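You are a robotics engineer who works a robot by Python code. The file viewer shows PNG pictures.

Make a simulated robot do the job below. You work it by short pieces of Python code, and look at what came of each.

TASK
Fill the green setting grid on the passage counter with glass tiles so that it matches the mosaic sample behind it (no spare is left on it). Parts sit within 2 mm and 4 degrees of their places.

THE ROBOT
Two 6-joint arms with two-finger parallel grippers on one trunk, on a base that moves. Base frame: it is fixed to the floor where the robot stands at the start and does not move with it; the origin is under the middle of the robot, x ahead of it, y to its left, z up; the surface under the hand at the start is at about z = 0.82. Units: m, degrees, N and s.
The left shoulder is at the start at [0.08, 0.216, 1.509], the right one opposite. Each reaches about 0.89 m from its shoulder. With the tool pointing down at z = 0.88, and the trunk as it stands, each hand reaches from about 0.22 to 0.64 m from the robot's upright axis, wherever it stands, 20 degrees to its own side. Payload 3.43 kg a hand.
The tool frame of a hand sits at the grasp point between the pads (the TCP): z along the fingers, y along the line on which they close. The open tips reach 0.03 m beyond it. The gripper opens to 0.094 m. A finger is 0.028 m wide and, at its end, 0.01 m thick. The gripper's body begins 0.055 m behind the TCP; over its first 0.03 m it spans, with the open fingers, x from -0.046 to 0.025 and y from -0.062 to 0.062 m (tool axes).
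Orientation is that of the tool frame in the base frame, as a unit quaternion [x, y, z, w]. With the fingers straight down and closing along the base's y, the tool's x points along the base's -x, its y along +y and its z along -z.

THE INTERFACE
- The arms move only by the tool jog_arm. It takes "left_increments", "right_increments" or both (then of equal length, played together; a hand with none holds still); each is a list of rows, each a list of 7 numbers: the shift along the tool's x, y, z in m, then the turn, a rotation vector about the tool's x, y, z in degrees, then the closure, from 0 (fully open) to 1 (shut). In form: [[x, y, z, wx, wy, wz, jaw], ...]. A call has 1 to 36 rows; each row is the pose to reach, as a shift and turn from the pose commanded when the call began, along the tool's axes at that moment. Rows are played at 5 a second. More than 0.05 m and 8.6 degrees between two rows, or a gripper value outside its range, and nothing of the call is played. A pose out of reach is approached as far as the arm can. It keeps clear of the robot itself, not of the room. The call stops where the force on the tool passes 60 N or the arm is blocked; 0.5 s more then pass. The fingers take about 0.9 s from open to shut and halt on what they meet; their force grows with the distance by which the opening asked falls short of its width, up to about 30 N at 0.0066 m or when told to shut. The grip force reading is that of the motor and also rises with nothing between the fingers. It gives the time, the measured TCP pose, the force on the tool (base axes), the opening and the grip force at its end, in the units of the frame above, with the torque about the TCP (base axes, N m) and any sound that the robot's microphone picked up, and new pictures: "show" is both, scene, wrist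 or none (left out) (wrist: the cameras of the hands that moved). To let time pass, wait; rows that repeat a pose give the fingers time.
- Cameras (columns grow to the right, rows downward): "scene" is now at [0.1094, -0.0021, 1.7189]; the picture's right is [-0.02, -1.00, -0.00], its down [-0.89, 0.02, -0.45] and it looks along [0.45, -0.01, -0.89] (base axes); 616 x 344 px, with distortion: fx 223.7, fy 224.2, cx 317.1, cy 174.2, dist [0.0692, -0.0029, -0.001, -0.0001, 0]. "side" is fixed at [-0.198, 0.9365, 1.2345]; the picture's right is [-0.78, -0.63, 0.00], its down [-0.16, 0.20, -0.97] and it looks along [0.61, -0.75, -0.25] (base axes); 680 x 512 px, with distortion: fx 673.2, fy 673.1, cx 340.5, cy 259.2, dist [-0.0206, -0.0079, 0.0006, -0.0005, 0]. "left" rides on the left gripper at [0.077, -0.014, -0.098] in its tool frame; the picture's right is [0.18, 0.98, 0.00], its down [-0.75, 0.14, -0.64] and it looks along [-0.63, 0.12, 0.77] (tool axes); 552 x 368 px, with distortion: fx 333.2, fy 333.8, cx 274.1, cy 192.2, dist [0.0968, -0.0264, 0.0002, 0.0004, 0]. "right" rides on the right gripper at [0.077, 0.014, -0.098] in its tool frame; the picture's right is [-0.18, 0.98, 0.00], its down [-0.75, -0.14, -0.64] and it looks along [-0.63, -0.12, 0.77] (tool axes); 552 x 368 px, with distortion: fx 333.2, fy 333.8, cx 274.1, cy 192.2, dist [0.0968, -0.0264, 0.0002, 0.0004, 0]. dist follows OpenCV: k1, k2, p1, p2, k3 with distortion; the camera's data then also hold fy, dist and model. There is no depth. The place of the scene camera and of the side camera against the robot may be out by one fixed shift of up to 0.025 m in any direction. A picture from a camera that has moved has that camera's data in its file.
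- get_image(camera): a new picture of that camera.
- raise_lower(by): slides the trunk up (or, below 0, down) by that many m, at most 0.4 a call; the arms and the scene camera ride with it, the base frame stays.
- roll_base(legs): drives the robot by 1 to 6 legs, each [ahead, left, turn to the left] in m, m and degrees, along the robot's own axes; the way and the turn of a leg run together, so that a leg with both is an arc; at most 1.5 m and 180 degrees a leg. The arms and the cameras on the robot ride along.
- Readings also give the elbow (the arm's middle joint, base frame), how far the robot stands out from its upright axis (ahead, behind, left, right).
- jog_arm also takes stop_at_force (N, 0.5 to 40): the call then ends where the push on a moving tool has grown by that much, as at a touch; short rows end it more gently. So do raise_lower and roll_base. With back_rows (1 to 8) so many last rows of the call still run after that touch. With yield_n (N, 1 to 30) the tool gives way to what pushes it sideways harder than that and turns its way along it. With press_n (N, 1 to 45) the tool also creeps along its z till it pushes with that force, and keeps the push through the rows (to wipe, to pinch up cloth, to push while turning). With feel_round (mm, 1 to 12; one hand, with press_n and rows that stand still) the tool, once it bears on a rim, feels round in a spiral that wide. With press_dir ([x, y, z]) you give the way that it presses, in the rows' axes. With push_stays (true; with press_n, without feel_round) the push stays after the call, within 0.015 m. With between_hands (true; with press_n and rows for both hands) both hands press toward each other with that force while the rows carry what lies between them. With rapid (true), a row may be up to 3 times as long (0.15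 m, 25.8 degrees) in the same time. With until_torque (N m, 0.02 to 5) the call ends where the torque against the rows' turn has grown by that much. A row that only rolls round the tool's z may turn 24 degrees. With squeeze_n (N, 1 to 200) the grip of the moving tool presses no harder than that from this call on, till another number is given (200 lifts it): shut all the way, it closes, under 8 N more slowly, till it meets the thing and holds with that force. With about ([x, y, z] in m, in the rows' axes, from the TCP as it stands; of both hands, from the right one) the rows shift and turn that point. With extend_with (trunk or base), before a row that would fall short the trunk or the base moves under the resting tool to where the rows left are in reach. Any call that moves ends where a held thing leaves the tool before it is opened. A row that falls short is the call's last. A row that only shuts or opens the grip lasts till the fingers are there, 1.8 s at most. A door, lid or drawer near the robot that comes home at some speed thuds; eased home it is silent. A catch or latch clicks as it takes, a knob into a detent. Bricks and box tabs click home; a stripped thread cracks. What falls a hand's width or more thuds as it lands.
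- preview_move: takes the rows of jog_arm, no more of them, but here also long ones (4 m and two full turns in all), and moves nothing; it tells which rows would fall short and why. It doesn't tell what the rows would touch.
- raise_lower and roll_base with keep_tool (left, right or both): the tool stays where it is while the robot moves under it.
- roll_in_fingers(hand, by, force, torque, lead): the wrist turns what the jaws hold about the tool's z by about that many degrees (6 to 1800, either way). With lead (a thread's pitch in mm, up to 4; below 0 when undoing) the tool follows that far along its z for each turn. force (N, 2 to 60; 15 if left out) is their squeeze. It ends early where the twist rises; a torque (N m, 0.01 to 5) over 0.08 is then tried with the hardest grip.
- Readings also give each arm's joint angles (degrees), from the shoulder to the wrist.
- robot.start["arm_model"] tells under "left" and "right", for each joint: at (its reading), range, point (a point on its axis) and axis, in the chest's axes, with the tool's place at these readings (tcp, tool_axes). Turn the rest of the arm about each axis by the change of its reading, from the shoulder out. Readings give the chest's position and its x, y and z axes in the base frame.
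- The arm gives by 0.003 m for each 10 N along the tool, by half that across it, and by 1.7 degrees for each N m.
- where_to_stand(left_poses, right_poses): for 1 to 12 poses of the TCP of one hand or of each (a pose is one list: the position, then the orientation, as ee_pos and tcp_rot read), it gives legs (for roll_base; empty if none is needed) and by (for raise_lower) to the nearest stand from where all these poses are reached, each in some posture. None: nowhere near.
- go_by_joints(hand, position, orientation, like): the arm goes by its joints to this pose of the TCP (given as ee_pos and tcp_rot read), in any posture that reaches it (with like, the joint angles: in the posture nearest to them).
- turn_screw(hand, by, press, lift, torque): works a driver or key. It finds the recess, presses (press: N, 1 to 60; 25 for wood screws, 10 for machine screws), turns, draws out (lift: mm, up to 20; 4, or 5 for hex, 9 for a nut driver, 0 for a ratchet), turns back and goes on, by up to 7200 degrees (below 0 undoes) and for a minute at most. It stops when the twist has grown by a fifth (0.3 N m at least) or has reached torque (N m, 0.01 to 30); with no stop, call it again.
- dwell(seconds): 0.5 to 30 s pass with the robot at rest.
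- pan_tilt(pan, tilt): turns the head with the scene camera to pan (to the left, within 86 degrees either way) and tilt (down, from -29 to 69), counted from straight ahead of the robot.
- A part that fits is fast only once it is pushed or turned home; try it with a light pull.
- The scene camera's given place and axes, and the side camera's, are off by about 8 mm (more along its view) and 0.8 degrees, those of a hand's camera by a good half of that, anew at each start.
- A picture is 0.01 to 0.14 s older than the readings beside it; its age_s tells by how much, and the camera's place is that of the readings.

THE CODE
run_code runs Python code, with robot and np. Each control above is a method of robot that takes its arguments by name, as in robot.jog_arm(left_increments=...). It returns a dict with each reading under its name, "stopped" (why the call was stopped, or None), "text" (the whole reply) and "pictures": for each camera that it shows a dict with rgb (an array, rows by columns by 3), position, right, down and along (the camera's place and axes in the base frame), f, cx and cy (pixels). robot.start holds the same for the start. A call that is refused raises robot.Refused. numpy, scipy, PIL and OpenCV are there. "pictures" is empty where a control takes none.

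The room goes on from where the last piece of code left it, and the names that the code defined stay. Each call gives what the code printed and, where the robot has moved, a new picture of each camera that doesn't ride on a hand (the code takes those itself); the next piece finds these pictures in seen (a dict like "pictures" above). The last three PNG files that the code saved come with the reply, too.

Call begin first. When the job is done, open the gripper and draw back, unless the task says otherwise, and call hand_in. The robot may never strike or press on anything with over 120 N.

Request:
begin()

```text
The code runs in /workdir/runs/start0.
time: 0.0
left_ee_pos: [0.5068, -0.0439, 1.0677]
left_tcp_rot: [0.0, 1.0, 0.0, -0.001]
left_force: [-0.3, -0.7, 0.3]
left_torque: [0.0, -0.01, -0.01]
left_width: 0.0942
left_gripper_force: 0.1
left_joint angles: [-31.3, 25.2, 0.0, 85.3, 0.0, -110.5, 31.3]
left_elbow: [0.2394, 0.1192, 1.1951]
right_ee_pos: [0.3822, -0.5217, 1.0606]
right_tcp_rot: [0.0, 1.0, 0.0, 0.0]
right_force: [-0.3, -0.1, 0.6]
right_torque: [0.0, -0.01, -0.01]
right_width: 0.0939
right_gripper_force: 0.1
right_joint angles: [45.4, 14.5, 0.0, 100.1, 0.0, -114.6, -45.4]
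right_elbow: [0.1698, -0.3078, 1.1691]
trunk travel left (down, up): [-0.84, 0.0]
robot x, y, heading: [-0.0016, 0.0007, -0.1]
stands out: [0.558, 0.332, 0.312, 0.584]
chest position: [-0.0002, 0.0003, 1.5074]
chest axes: [[1.0, 0.0, -0.0002], [0.0, 1.0, 0.0001], [0.0002, -0.0001, 1.0]]
head pan, tilt: [-1.3, 63.1]
at 0 s; pictures: scene, side
```

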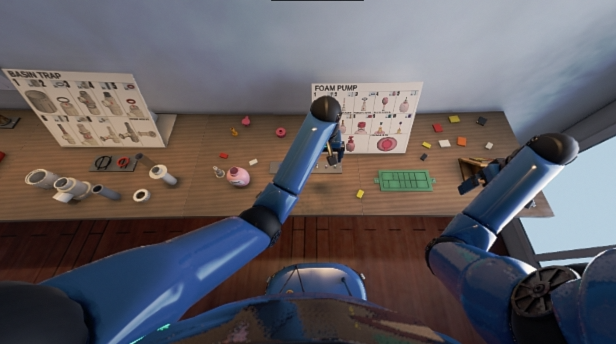

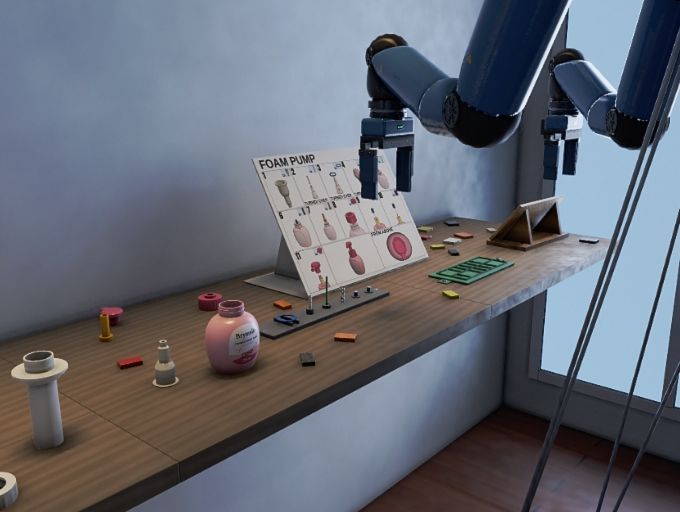

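```python
import cv2, numpy as np
from PIL import Image
print(robot.start.keys())
def save(img,name,scale=1):
    im=Image.fromarray(img)
    if scale!=1: im=im.resize((int(im.width*scale),int(im.height*scale)),Image.LANCZOS)
    im.save(name)
r=robot.get_image(camera='scene')
print(r.keys())
p=r['pictures']['scene']
print({k:v for k,v in p.items() if k!='rgb'})
save(p['rgb'],'scene.png',2.5)
for c in ['left','right']:
    r=robot.get_image(camera=c)
    p=r['pictures'][c]
    print({k:v for k,v in p.items() if k!='rgb'})
    save(p['rgb'],c+'.png',2)
print(robot.start['arm_model'])
```

```text
dict_keys(['stopped', 'text', 'time', 'left_ee_pos', 'left_tcp_rot', 'left_force', 'left_torque', 'left_width', 'left_gripper_force', 'left_joint angles', 'left_elbow', 'right_ee_pos', 'right_tcp_rot', 'right_force', 'right_torque', 'right_width', 'right_gripper_force', 'right_joint angles', 'right_elbow', 'trunk travel left (down, up)', 'robot x, y, heading', 'stands out', 'chest position', 'chest axes', 'head pan, tilt', 'pictures', 'arm_model'])
dict_keys(['stopped', 'text', 'taken', 'pictures'])
{'position': array([ 0.1094, -0.0021,  1.7189]), 'right': array([-2.290e-02, -9.997e-01, -1.000e-04]), 'down': array([-0.892 ,  0.0205, -0.4516]), 'along': array([ 0.4514, -0.0102, -0.8922]), 'f': 223.7, 'cx': 317.1, 'cy': 174.2, 'fy': 224.2, 'dist': array([ 0.0692, -0.0029, -0.001 , -0.0001,  0.    ]), 'model': 'radial', 'age_s': 0.028}
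{'position': array([ 0.4285, -0.058 ,  1.1655]), 'right': array([-0.1852,  0.9827,  0.0022]), 'down': array([0.7542, 0.1408, 0.6414]), 'along': array([ 0.63  ,  0.1204, -0.7672]), 'f': 333.2, 'cx': 274.1, 'cy': 192.2, 'fy': 333.8, 'dist': array([ 0.0968, -0.0264,  0.0002,  0.0004,  0.    ]), 'model': 'radial', 'age_s': 0.035}
{'position': array([ 0.3054, -0.5092,  1.1571]), 'right': array([ 1.841e-01,  9.829e-01, -2.000e-04]), 'down': array([ 0.7531, -0.1409,  0.6426]), 'along': array([ 0.6316, -0.1185, -0.7662]), 'f': 333.2, 'cx': 274.1, 'cy': 192.2, 'fy': 333.8, 'dist': array([ 0.0968, -0.0264,  0.0002,  0.0004,  0.    ]), 'model': 'radial', 'age_s': 0.031}
{'left': {'at': [-31.34, 25.22, 0.0, 85.33, 0.0, -110.54, 31.34], 'range': [[-107.0, 107.0], [-66.0, 124.0], [0.0, 0.0], [2.0, 147.0], [-164.0, 164.0], [-115.0, 115.0], [-172.0, 172.0]], 'point': [[0.0797, 0.2158, 0.1021], [0.0797, 0.2158, 0.0002], [0.1193, 0.1917, -0.0982], [0.2402, 0.118, -0.3119], [0.3326, 0.0618, -0.3109], [0.5053, -0.0434, -0.235], [0.5053, -0.0434, -0.305]], 'axis': [[-0.0002, 0.0001, 1.0], [-0.5202, -0.8541, 0.0], [0.0, 0.0, 0.0], [-0.5202, -0.8541, 0.0], [-0.7997, 0.487, -0.3511], [-0.5201, -0.8541, 0.0], [-0.0003, 0.0001, 1.0]], 'slides': [False, False, False, False, False, False, False], 'tcp': [0.5053, -0.0434, -0.44], 'tool_axes': [[-1.0, 0.0, -0.0003], [0.0, 1.0, -0.0001], [0.0003, -0.0001, -1.0]]}, 'right': {'at': [45.4, 14.46, 0.0, 100.11, 0.0, -114.56, -45.4], 'range': [[-107.0, 107.0], [-66.0, 124.0], [0.0, 0.0], [2.0, 147.0], [-164.0, 164.0], [-115.0, 115.0], [-172.0, 172.0]], 'point': [[0.0797, -0.2154, 0.1021], [0.0797, -0.2154, 0.0003], [0.0988, -0.2348, -0.105], [0.1684, -0.3054, -0.3414], [0.2441, -0.3822, -0.3328], [0.382, -0.522, -0.243], [0.382, -0.522, -0.313]], 'axis': [[0.0002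, -0.0001, -1.0], [-0.712, -0.7021, -0.0001], [0.0, 0.0, 0.0], [-0.712, -0.7021, -0.0001], [0.6385, -0.6475, 0.416], [-0.7121, -0.7021, 0.0], [0.0003, -0.0002, -1.0]], 'slides': [False, False, False, False, False, False, False], 'tcp': [0.3821, -0.5221, -0.448], 'tool_axes': [[-1.0, 0.0, -0.0003], [0.0, 1.0, -0.0002], [0.0003, -0.0002, -1.0]]}}
at 0 s; pictures: scene.png, left.png, right.png
```

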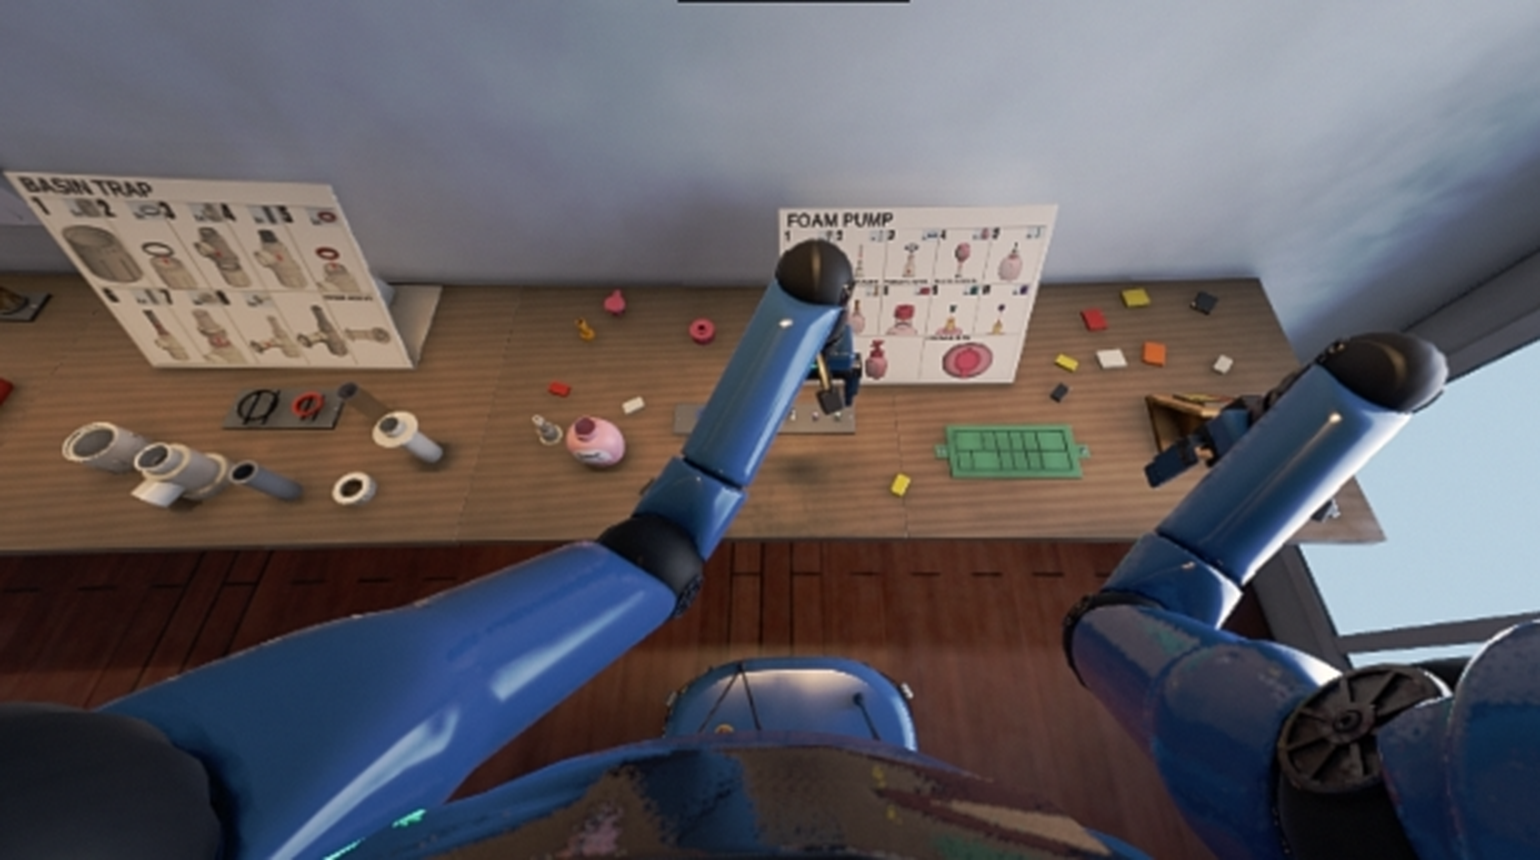

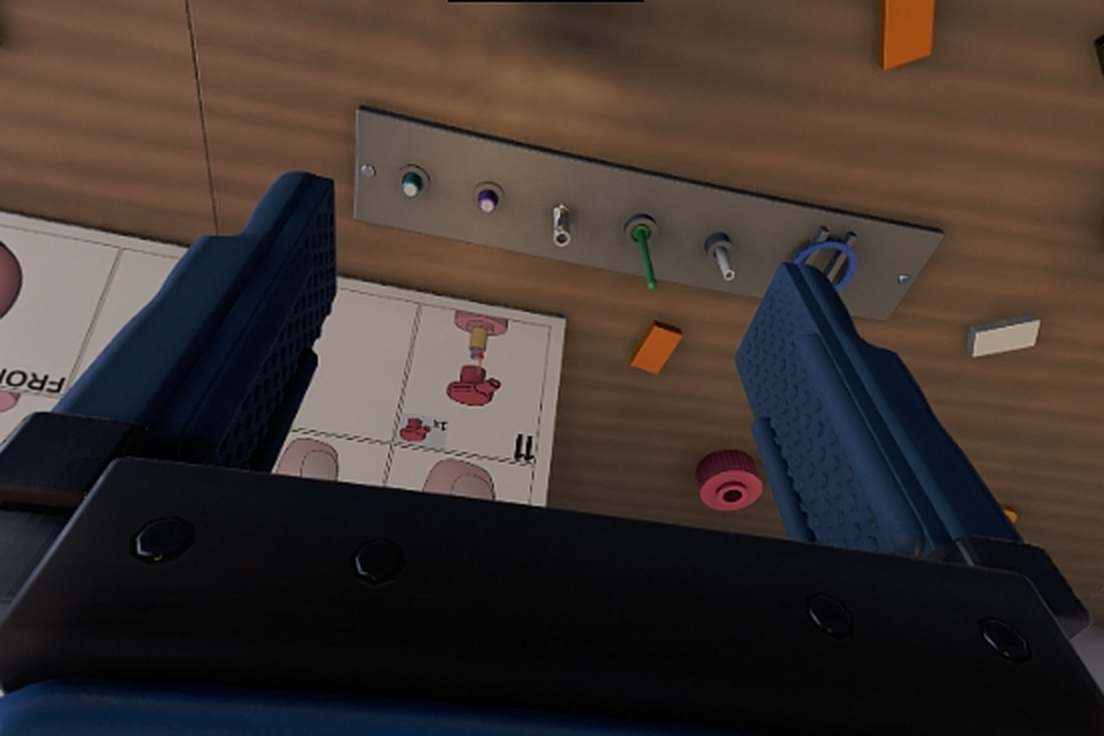

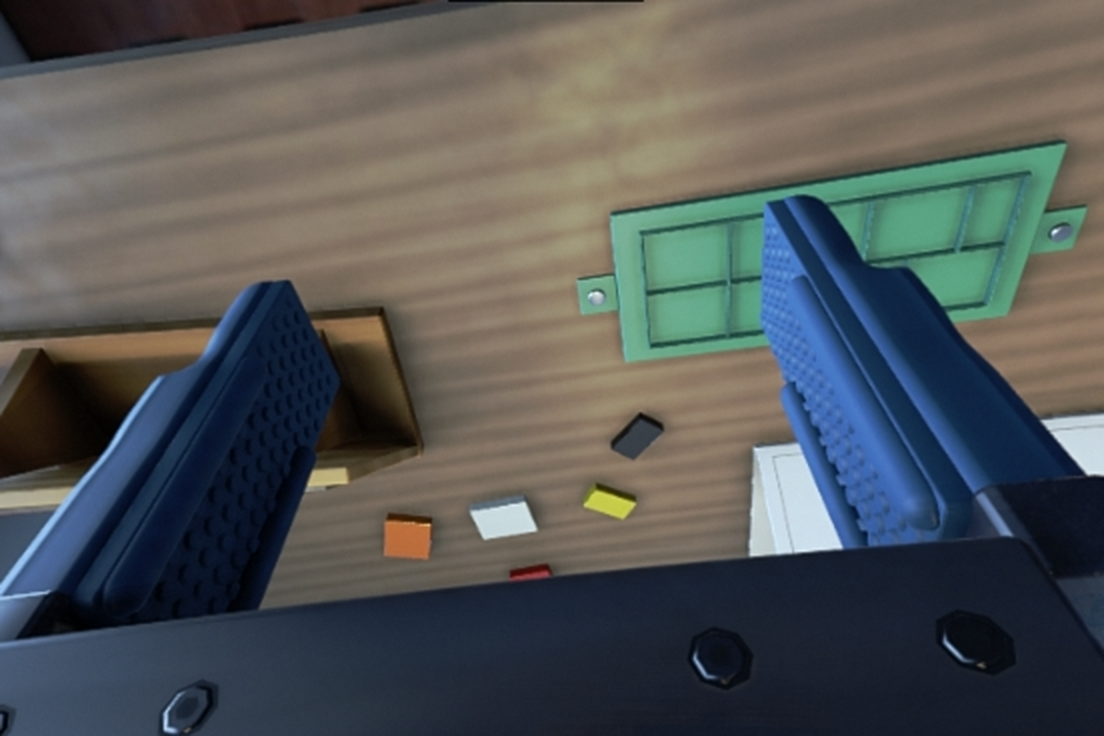

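```python
from scipy.spatial.transform import Rotation as Rot
def undist(p,uv):
    K=np.array([[p['f'],0,p['cx']],[0,p.get('fy',p['f']),p['cy']],[0,0,1.]])
    uv=np.array(uv,float).reshape(-1,1,2)
    return cv2.undistortPointsIter(uv,K,np.array(p['dist'],float),None,None,(3,100,1e-9)).reshape(-1,2)
def camR(p):
    M=np.array([p['right'],p['down'],p['along']]).T
    u,s,vt=np.linalg.svd(M); return u@vt
def ray(p,uv):
    n=undist(p,uv); d=np.c_[n,np.ones(len(n))]@camR(p).T
    return d/np.linalg.norm(d,axis=1,keepdims=True)
def onz(p,uv,z):
    d=ray(p,uv); o=np.array(p['position'])
    return o+d*((z-o[2])/d[:,2])[:,None]
def proj(p,P):
    K=np.array([[p['f'],0,p['cx']],[0,p.get('fy',p['f']),p['cy']],[0,0,1.]])
    Pc=(np.array(P,float).reshape(-1,3)-p['position'])@camR(p)
    return cv2.projectPoints(Pc,np.zeros(3),np.zeros(3),K,np.array(p['dist'],float))[0].reshape(-1,2)
def crop(img,box,name,scale=4):
    x0,y0,x1,y1=box
    im=Image.fromarray(img[y0:y1,x0:x1]); im=im.resize((im.width*scale,im.height*scale),Image.BICUBIC); im.save(name)
sd=robot.get_image(camera='side')['pictures']['side']
sc=robot.get_image(camera='scene')['pictures']['scene']
crop(sd['rgb'],(400,170,640,320),'a.png',5)
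crop(sc['rgb'],(340,90,580,230),'b.png',5)
for n,uv in dict(gridTL=(379,170),gridBR=(432,191),yellow=(360,194),edge=(360,215),back=(440,112),stand=(460,160),stand2=(466,182),corner=(553,216),red=(223,155),white=(253,162)).items():
    print(n,onz(sc,uv,0.82).round(3))
```

```text
gridTL [[ 0.579 -0.293  0.82 ]]
gridBR [[ 0.473 -0.501  0.82 ]]
yellow [[ 0.465 -0.195  0.82 ]]
edge [[ 0.373 -0.184  0.82 ]]
back [[ 0.903 -0.646  0.82 ]]
stand [[ 0.621 -0.661  0.82 ]]
stand2 [[ 0.512 -0.652  0.82 ]]
corner [[ 0.361 -0.923  0.82 ]]
red [[0.674 0.422 0.82 ]]
white [[0.634 0.281 0.82 ]]
at 0 s; pictures: a.png, b.png
```

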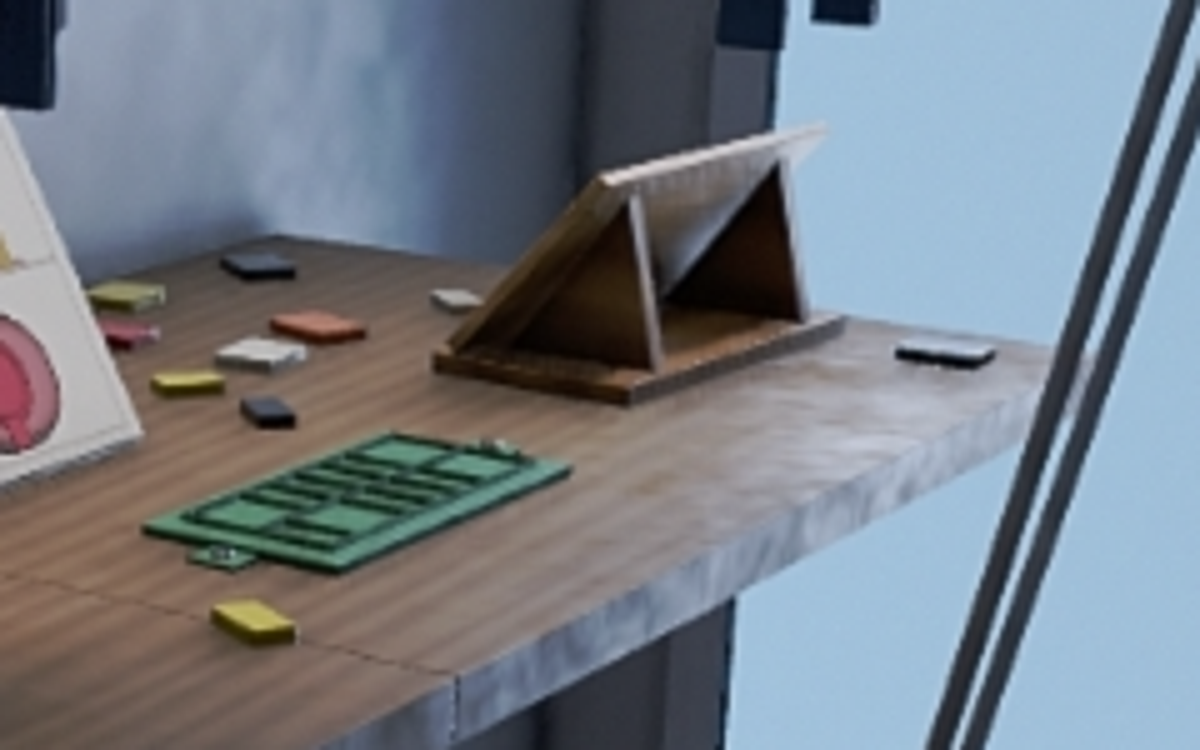

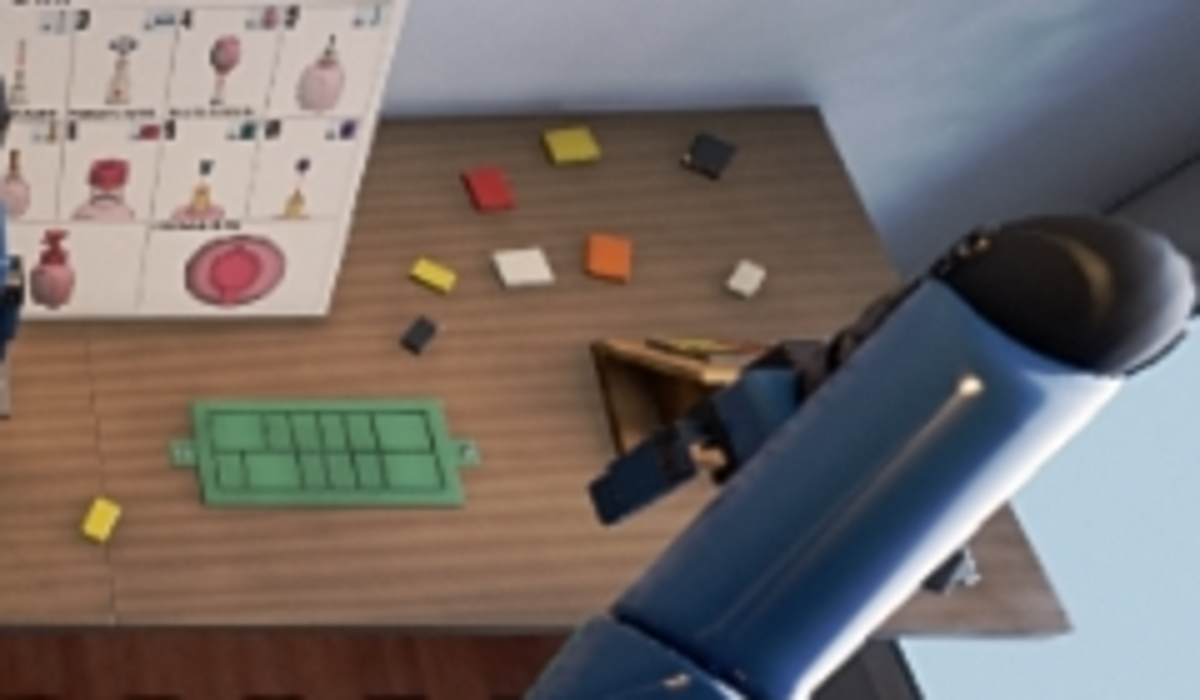

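```python
r=robot.pan_tilt(pan=-60,tilt=50); p1=r['pictures']['scene']; save(p1['rgb'],'a.png',2.2)
r=robot.pan_tilt(pan=55,tilt=45); p2=r['pictures']['scene']; save(p2['rgb'],'b.png',2.2)
r=robot.pan_tilt(pan=-85,tilt=65); p3=r['pictures']['scene']; save(p3['rgb'],'c.png',2.2)
print(r['text'])
```

```text
time: 6.7
left_ee_pos: [0.5068, -0.0439, 1.0676]
left_tcp_rot: [0.0, 1.0, 0.0, -0.001]
left_force: [-0.2, 0.5, 0.1]
left_torque: [-0.02, 0.0, 0.04]
left_width: 0.0942
left_gripper_force: 0.0
left_joint angles: [-31.3, 25.2, 0.0, 85.3, 0.0, -110.5, 31.3]
left_elbow: [0.2366, 0.1215, 1.1959]
right_ee_pos: [0.3822, -0.5217, 1.0606]
right_tcp_rot: [0.0, 1.0, 0.0, 0.0]
right_force: [-0.4, 0.7, -0.1]
right_torque: [-0.01, -0.03, -0.01]
right_width: 0.0939
right_gripper_force: 0.1
right_joint angles: [45.4, 14.5, 0.0, 100.1, 0.0, -114.6, -45.4]
right_elbow: [0.1698, -0.3078, 1.1691]
trunk travel left (down, up): [-0.84, 0.0]
robot x, y, heading: [-0.0016, 0.0007, -0.1]
stands out: [0.558, 0.332, 0.312, 0.584]
chest position: [-0.0002, 0.0003, 1.5074]
chest axes: [[1.0, 0.0, -0.0002], [0.0, 1.0, 0.0001], [0.0002, -0.0001, 1.0]]
head pan, tilt: [-85.0, 65.1]
at 7 s; pictures: scene, side, a.png, b.png, c.png
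```

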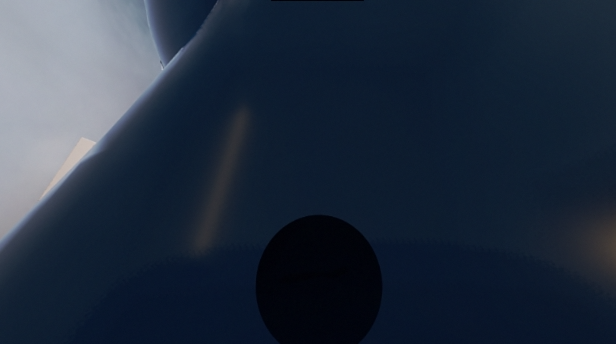

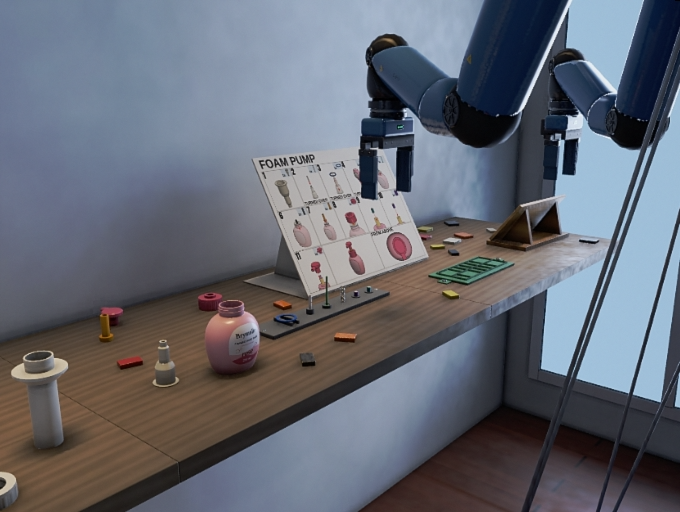

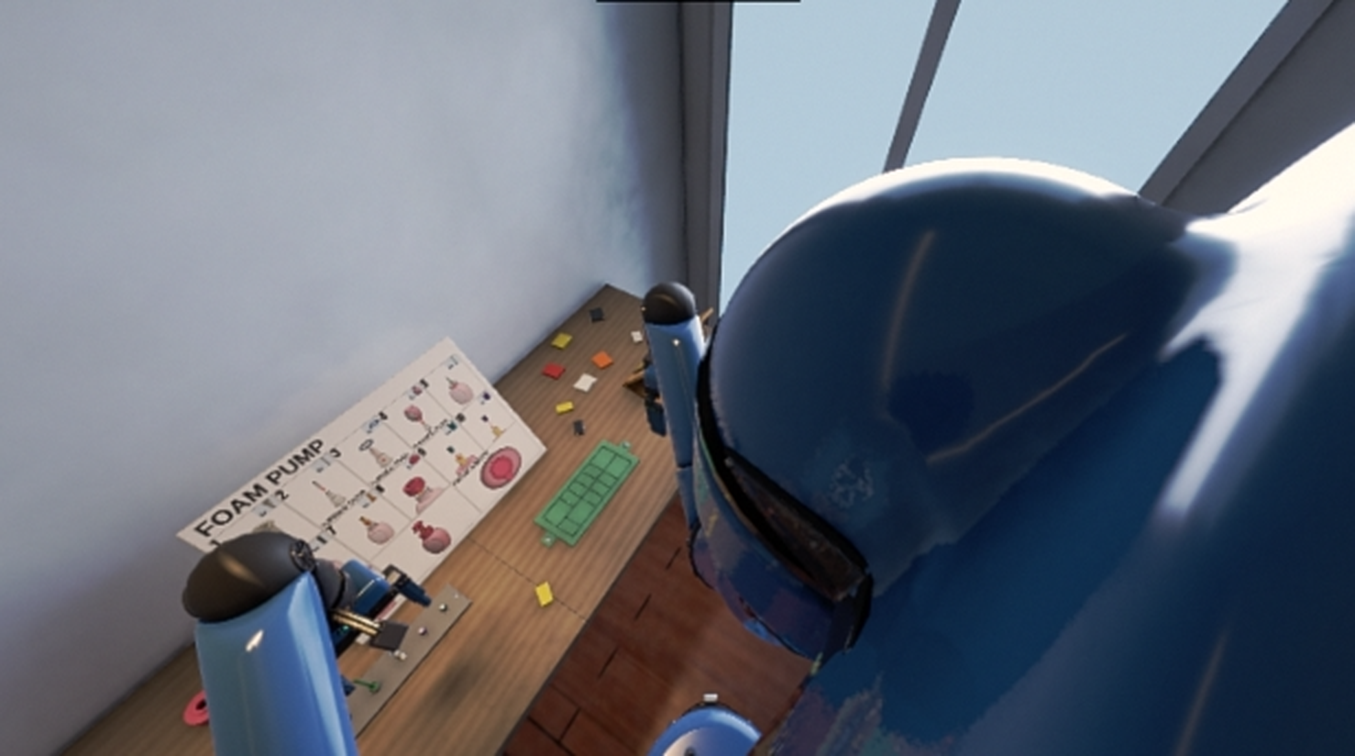

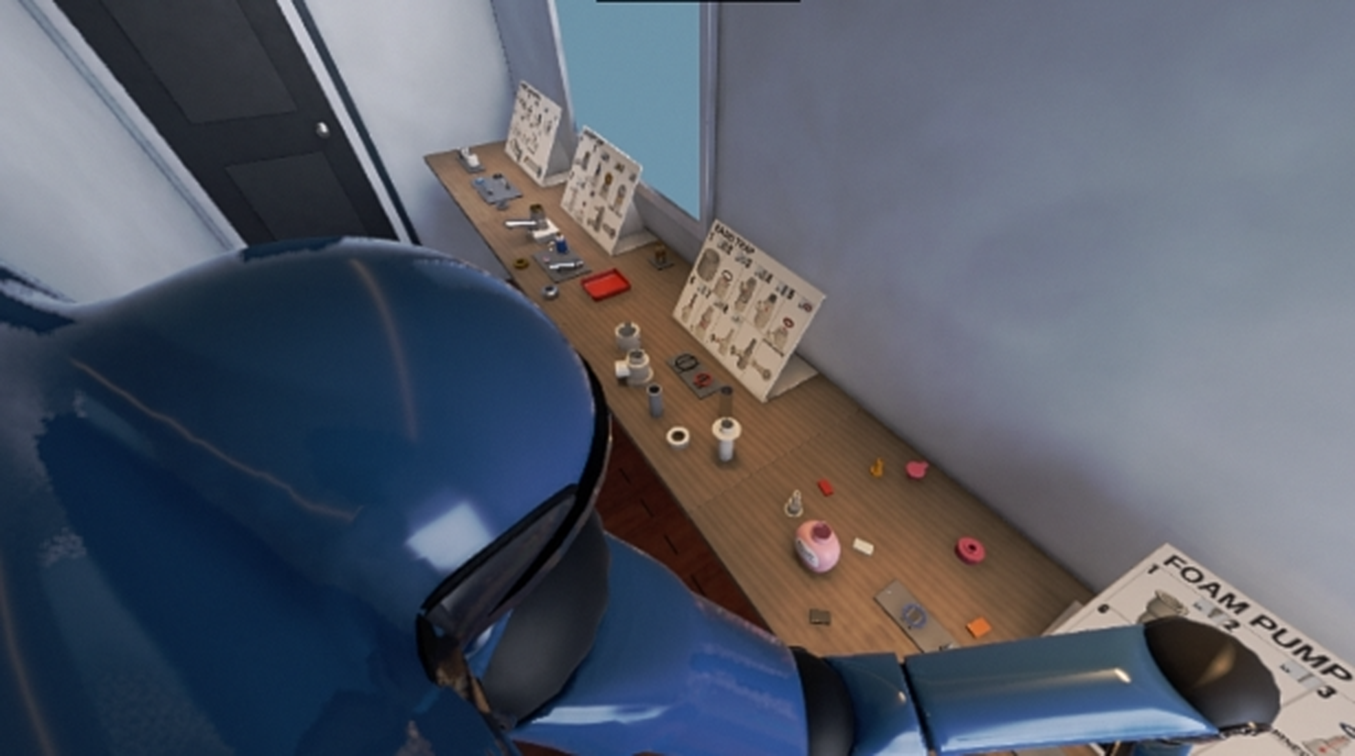

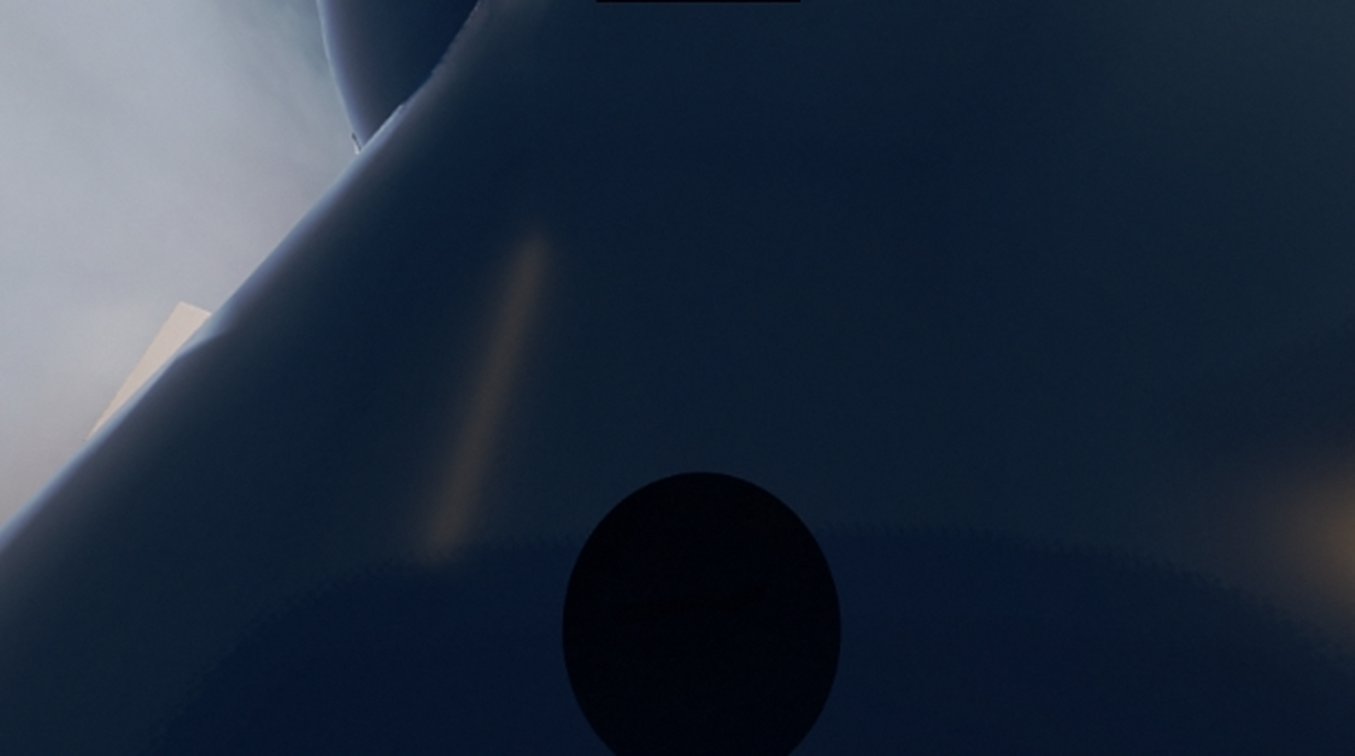

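```python
print('floor corner',onz(sd,(505,405),0).round(3), onz(sd,(680,470),0).round(3), onz(sd,(350,505),0).round(3))
print('base front',onz(sc,(317,264),0.3).round(3),onz(sc,(317,264),0.2).round(3))
S={'last':None}
def upd(r):
    if 'right_ee_pos' in r: S['last']=r
    return r
r=upd(robot.pan_tilt(pan=0,tilt=60))
def pose(h):
    r=S['last']; return np.array(r[h+'_ee_pos']),Rot.from_quat(r[h+'_tcp_rot'])
R0=Rot.from_quat([0,1,0,0])
def Rdown(yaw,tilt=0):
    # yaw about base z (deg); tilt about the tool's y
    return Rot.from_euler('z',yaw,degrees=True)*R0*Rot.from_euler('y',tilt,degrees=True)
JAW={'left':0.0,'right':0.0}
def rows_to(h,wps,jaw=None,step=0.03,astep=7.5,start=None):
    p0,r0=pose(h) if start is None else start
    j=JAW[h] if jaw is None else jaw
    rows=[];pa,ra=p0,r0
    for (pb,rb) in wps:
        pb=np.array(pb,float); rb=ra if rb is None else rb
        dv=(ra.inv()*rb).as_rotvec()
        n=max(1,int(np.ceil(np.linalg.norm(pb-pa)/step)),int(np.ceil(np.degrees(np.linalg.norm(dv))/astep)))
        for i in range(1,n+1):
            t=i/n; p=pa+(pb-pa)*t; rr=ra*Rot.from_rotvec(dv*t)
            rows.append(list(r0.inv().apply(p-p0))+list((r0.inv()*rr).as_rotvec(degrees=True))+[j])
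        pa,ra=pb,rb
    return [[float(x) for x in row] for row in rows]
def brief(r,h):
    p=np.array(r[h+'_ee_pos']); R=Rot.from_quat(r[h+'_tcp_rot'])
    e=(R*R0.inv()).as_euler('ZYX',degrees=True)
    print(h,'t',r['time'],'pos',p,'ypr',e.round(2),'F',r[h+'_force'],'w',r[h+'_width'],'g',r[h+'_gripper_force'],'q',r[h+'_joint angles'],'stopped',r['stopped'])
def prev(h,wps):
    rows=rows_to(h,wps,step=0.2,astep=30)
    return robot.preview_move(**{h+'_increments':rows})['text']
q=Rdown(180).as_quat()
print(robot.where_to_stand(right_poses=[[0.72,-0.76,1.02]+list(q)])['text'])
print(prev('right',[([0.5,-0.6,1.1],Rdown(-90)),([0.6,-0.7,1.1],Rdown(-170))]))
print(prev('right',[([0.5,-0.6,1.1],Rdown(90)),([0.6,-0.7,1.1],Rdown(170))]))
```

```text
floor corner [[ 0.823 -1.371  0.   ]] [[ 0.16 -1.3   0.  ]] [[ 0.898 -0.468  0.   ]]
base front [[ 0.239 -0.004  0.3  ]] [[ 0.248 -0.004  0.2  ]]
legs: [[0.225, -0.375, 0.0]]
by: 0.0
right hand would fall short: row 5, 6 (row 5: the arm is stretched; short by 0.011 m and 6.0 degrees; no clear posture reaches the last pose from here; it does with the base 0.2 m ahead and 0.0 to the left; with extend_with the robot looks for a place from which the rows are in reach)
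right hand would fall short: row 5, 6 (row 5: joint 6 at its end (1 is at the shoulder); short by 0.023 m and 14.0 degrees; no clear posture reaches the last pose from here; it does with the base 0.2 m ahead and 0.0 to the left; with extend_with the robot looks for a place from which the rows are in reach)
at 9 s; pictures: scene, side
```

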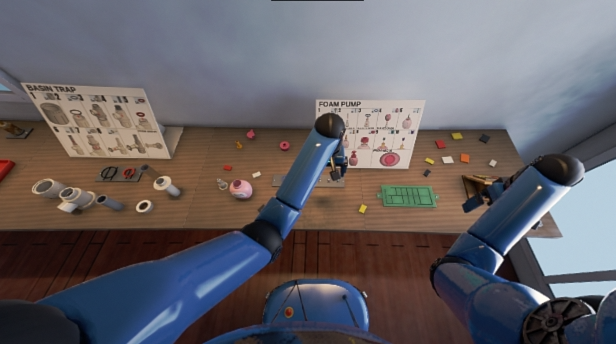

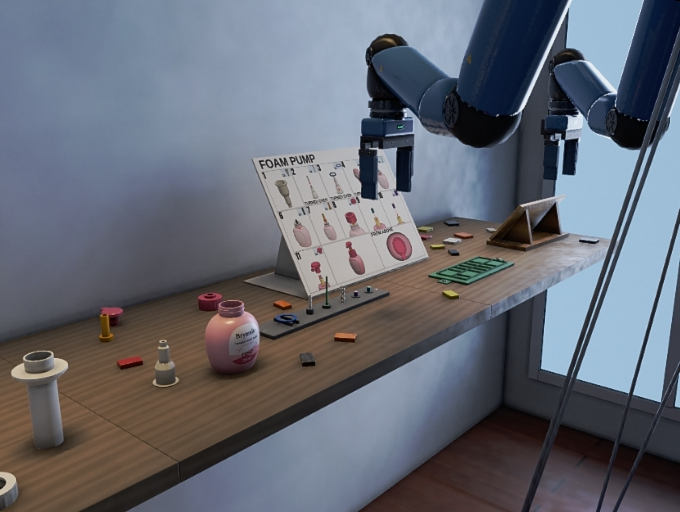

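```python
def go(h,wps,jaw=None,step=0.03,astep=7.5,hold=1,quiet=False,**kw):
    if jaw is not None: JAW[h]=jaw
    rows=rows_to(h,wps,step=step,astep=astep)
    rows+= [rows[-1]]*hold
    assert len(rows)<=36,len(rows)
    r=upd(robot.jog_arm(**{h+'_increments':rows},**kw))
    if not quiet or r['stopped']: brief(r,h)
    err=np.linalg.norm(np.array(r[h+'_ee_pos'])-np.array(wps[-1][0]))
    if err>0.003 and not r['stopped']: print('SHORT',err,r['text'][:400])
    return r
PICS=[]
def snap(h,name=None,scale=2):
    p=robot.get_image(camera=h)['pictures'][h]
    p=dict(p); p['cam']=h
    if h in('left','right'):
        p['tcp'],p['R']=pose(h)
    p['base']=list(S['last']['robot x, y, heading'])
    PICS.append(p)
    if name: save(p['rgb'],name,scale)
    print('pic',len(PICS)-1)
    return p
go('left',[([0.50,0.2,1.08],Rdown(0))])
snap('left','a.png')
go('left',[([0.50,0.36,1.08],Rdown(0))])
snap('left','b.png')
go('left',[([0.36,0.25,1.08],Rdown(0))])
snap('left','c.png')
```

```text
left t 10.1 pos [0.5013 0.074  1.0712] ypr [ 0.   -0.46 -0.23] F [0.3, 0.0, 0.7] w 0.0942 g 0.0 q [-18.6, 16.9, 0.0, 98.7, 0.1, -115.1, 18.6] stopped None
SHORT 0.12631361763483778 time: 10.1
left_ee_pos: [0.5013, 0.074, 1.0712]
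left_tcp_rot: [0.0, 1.0, -0.002, 0.004]
left_force: [0.3, 0.0, 0.7]
left_torque: [-0.02, -0.05, -0.03]
left_width: 0.0942
left_gripper_force: 0.0
left_joint angles: [-18.6, 16.9, 0.0, 98.7, 0.1, -115.1, 18.6]
left_elbow: [0.215, 0.1691, 1.1739]
left hand out of reach, approached as far as the arm can: row 5 (row 5: joint 5 at its end (1 is at the sho
pic 0
left t 10.9 pos [0.5026 0.1007 1.07  ] ypr [ 0.   -0.46 -0.23] F [0.4, 1.1, 0.2] w 0.0942 g 0.0 q [-14.9, 15.9, 0.0, 100.0, 0.1, -115.3, 15.0] stopped None
SHORT 0.2595057802824438 time: 10.9
left_ee_pos: [0.5026, 0.1007, 1.07]
left_tcp_rot: [0.0, 1.0, -0.002, 0.004]
left_force: [0.4, 1.1, 0.2]
left_torque: [0.04, 0.01, 0.01]
left_width: 0.0942
left_gripper_force: 0.0
left_joint angles: [-14.9, 15.9, 0.0, 100.0, 0.1, -115.3, 15.0]
left_elbow: [0.2107, 0.1829, 1.1711]
left hand out of reach, approached as far as the arm can: row 2 (row 2: joint 5 at its end (1 is at the shoul
pic 1
left t 11.5 pos [0.4974 0.109  1.0679] ypr [ 0.   -1.03 -0.11] F [-1.3, -0.3, -0.3] w 0.0942 g 0.1 q [-14.4, 14.4, 0.0, 101.8, -0.1, -115.2, 14.4] stopped None
SHORT 0.19724647018387936 time: 11.5
left_ee_pos: [0.4974, 0.109, 1.0679]
left_tcp_rot: [0.0, 1.0, -0.001, 0.009]
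left_force: [-1.3, -0.3, -0.3]
left_torque: [0.02, -0.02, 0.0]
left_width: 0.0942
left_gripper_force: 0.1
left_joint angles: [-14.4, 14.4, 0.0, 101.8, -0.1, -115.2, 14.4]
left_elbow: [0.2024, 0.1852, 1.1653]
left hand out of reach, approached as far as the arm can: row 1 (row 1: joint 5 at its end (1 is at the 
pic 2
at 11 s; pictures: scene, side, a.png, b.png, c.png
```

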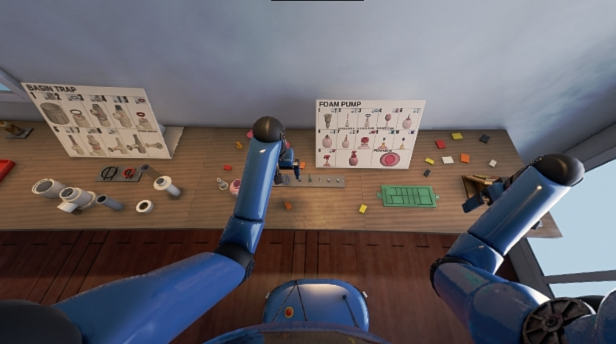

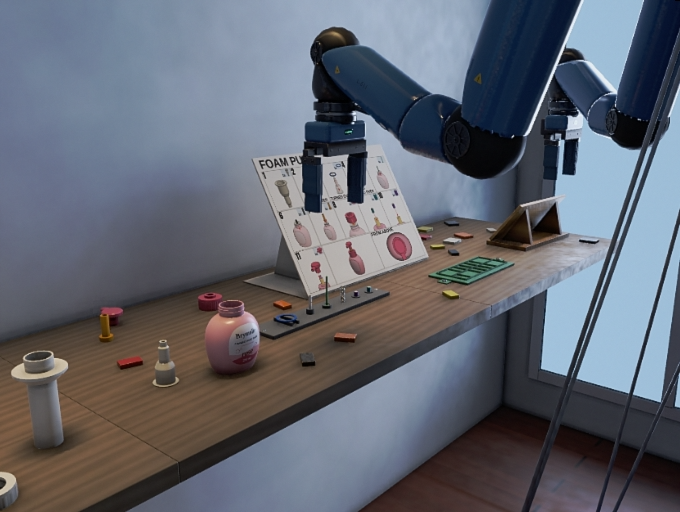

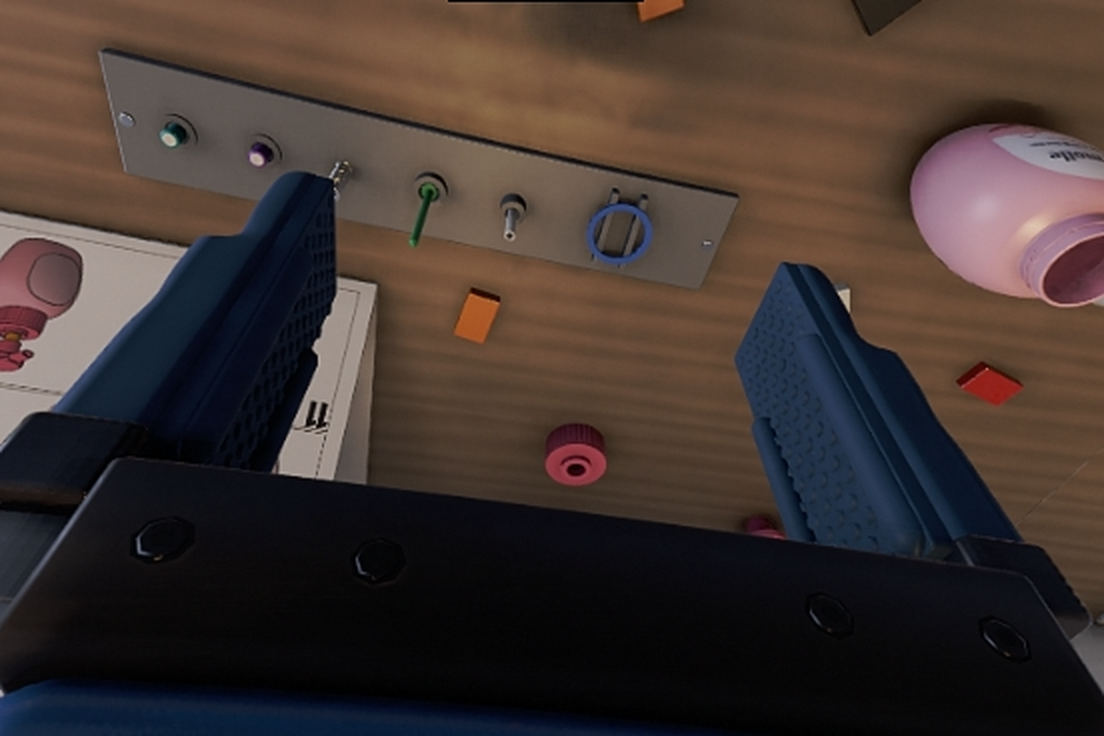

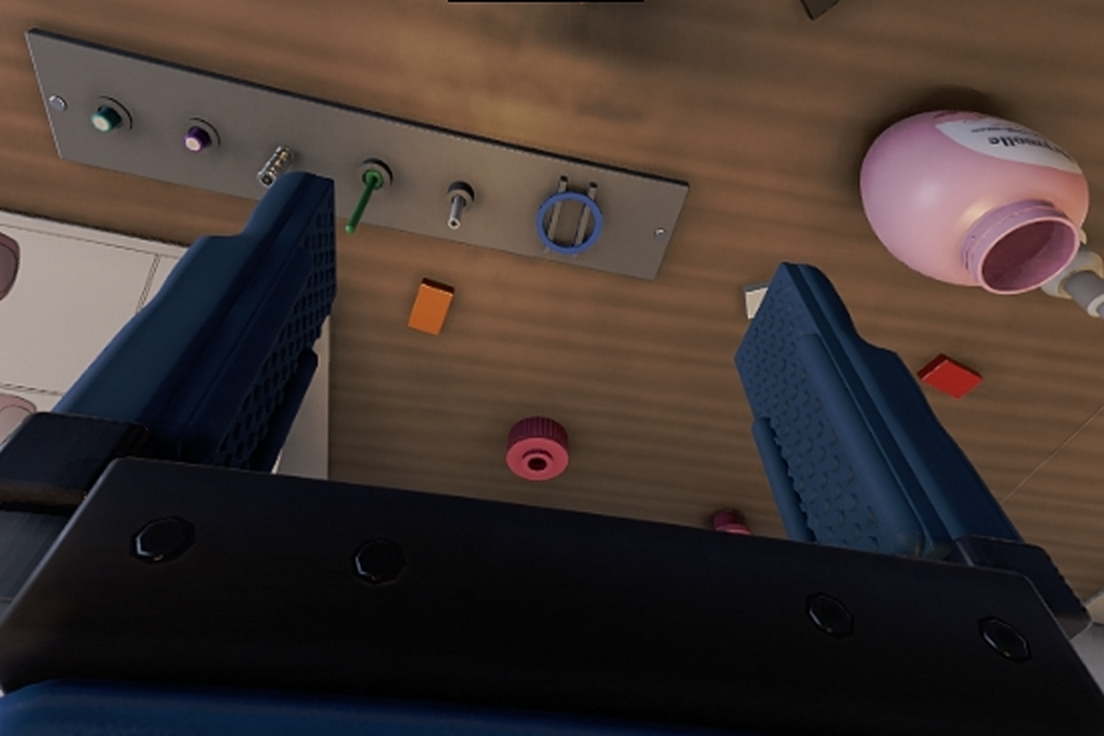

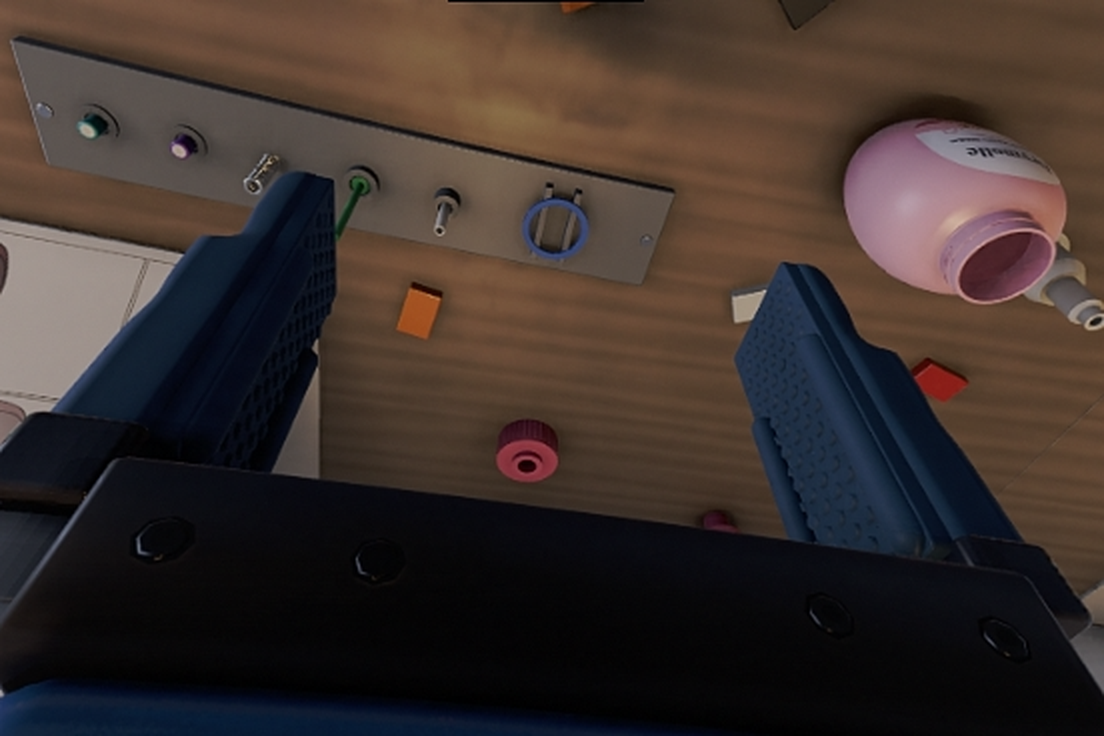

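```python
go('left',[([0.44,0.15,1.03],Rdown(0)),([0.33,0.40,1.03],Rdown(30)),([0.14,0.52,1.03],Rdown(70))])
r=upd(robot.roll_base(legs=[[0.0,-0.45,0],[0.12,0,0]]))
print(r['text'])
```

```text
left t 16.2 pos [0.1407 0.521  1.0285] ypr [69.64  0.26 -0.38] F [0.1, -0.1, -0.4] w 0.0942 g 0.0 q [79.0, -5.1, 0.0, 118.0, 0.4, -113.2, -9.1] stopped None
time: 21.1
left_ee_pos: [0.2642, 0.0759, 1.0293]
left_tcp_rot: [-0.579, 0.816, -0.001, -0.003]
left_force: [-0.4, -0.2, 0.6]
left_torque: [0.01, 0.0, 0.01]
left_width: 0.0942
left_gripper_force: 0.2
left_joint angles: [78.7, -5.1, 0.0, 118.0, -0.1, -113.1, -8.5]
left_elbow: [0.2056, -0.2257, 1.1461]
right_ee_pos: [0.5132, -0.9648, 1.0593]
right_tcp_rot: [-0.004, 1.0, -0.001, -0.001]
right_force: [0.3, 0.0, 0.2]
right_torque: [-0.04, 0.01, 0.01]
right_width: 0.0939
right_gripper_force: 0.0
right_joint angles: [45.4, 14.4, 0.0, 100.1, 0.0, -114.6, -45.4]
right_elbow: [0.2963, -0.7511, 1.1708]
trunk travel left (down, up): [-0.84, 0.0]
robot x, y, heading: [0.1274, -0.4447, 0.1]
stands out: [0.438, 0.408, 0.569, 0.584]
chest position: [0.1268, -0.4457, 1.5085]
chest axes: [[1.0, 0.0078, -0.0014], [-0.0078, 1.0, 0.0001], [0.0014, -0.0001, 1.0]]
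head pan, tilt: [-0.1, 60.1]
at 21 s; pictures: scene, side
```

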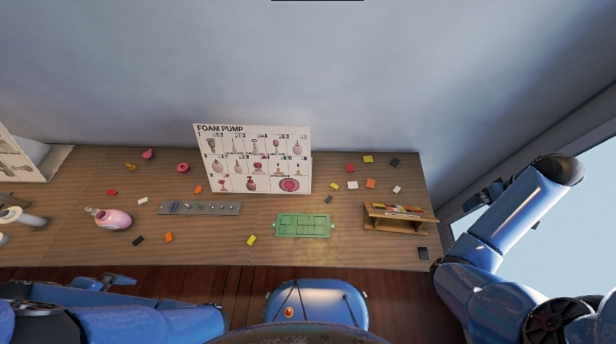

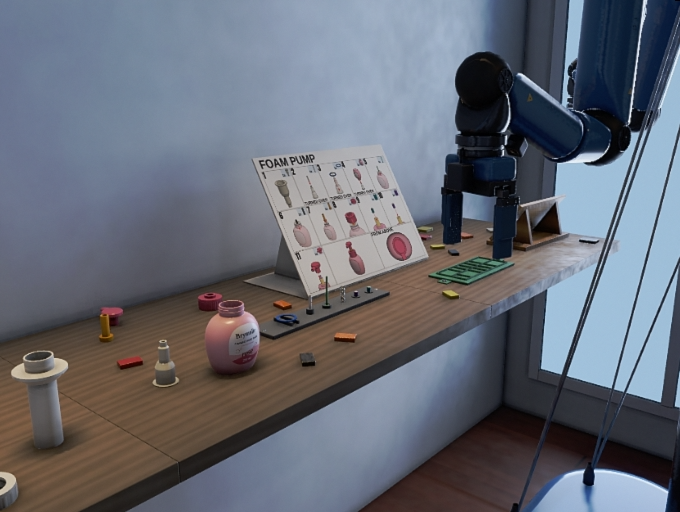

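```python
sc=snap('scene')
crop(sc['rgb'],(230,140,450,275),'a.png',6)
for n,uv in dict(sFL=(363,203),sFR=(431,208),sBL=(364,229),sBR=(433,235),gTL=(277,213),gBR=(330,238),back=(400,151),blk=(423,253),blk2=(395,162),yel=(367,159)).items():
    print(n,onz(sc,uv,0.82).round(3))
print(prev('right',[([0.55,-0.85,1.06],Rdown(90)),([0.66,-0.78,1.06],Rdown(170))]))
print(prev('right',[([0.55,-0.85,1.06],Rdown(-90)),([0.66,-0.78,1.06],Rdown(-170))]))
```

```text
pic 3
sFL [[ 0.618 -0.641  0.82 ]]
sFR [[ 0.599 -0.922  0.82 ]]
sBL [[ 0.506 -0.634  0.82 ]]
sBR [[ 0.487 -0.902  0.82 ]]
gTL [[ 0.571 -0.274  0.82 ]]
gBR [[ 0.468 -0.495  0.82 ]]
back [[ 0.893 -0.846  0.82 ]]
blk [[ 0.418 -0.847  0.82 ]]
blk2 [[ 0.829 -0.812  0.82 ]]
yel [[ 0.846 -0.682  0.82 ]]
right hand would fall short: row 2, 3, 4, 6 (row 2: joint 5 at its end (1 is at the shoulder); short by 0.02 m and 14.0 degrees; no clear posture reaches the last pose from here; it does with the base 0.071 m ahead and 0.071 to the left; it does with the tool turned by [15.0, -3.0, 0.0] degrees about the base axes; with extend_with the robot looks for a place from which the rows are in reach)
right hand would fall short: row 3, 4, 5 (row 3: joint 5 at its end (1 is at the shoulder); short by 0.03 m and 23.0 degrees; another posture of the arm reaches the last pose; with extend_with the robot looks for a place from which the rows are in reach)
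at 21 s; pictures: scene, side, a.png
```

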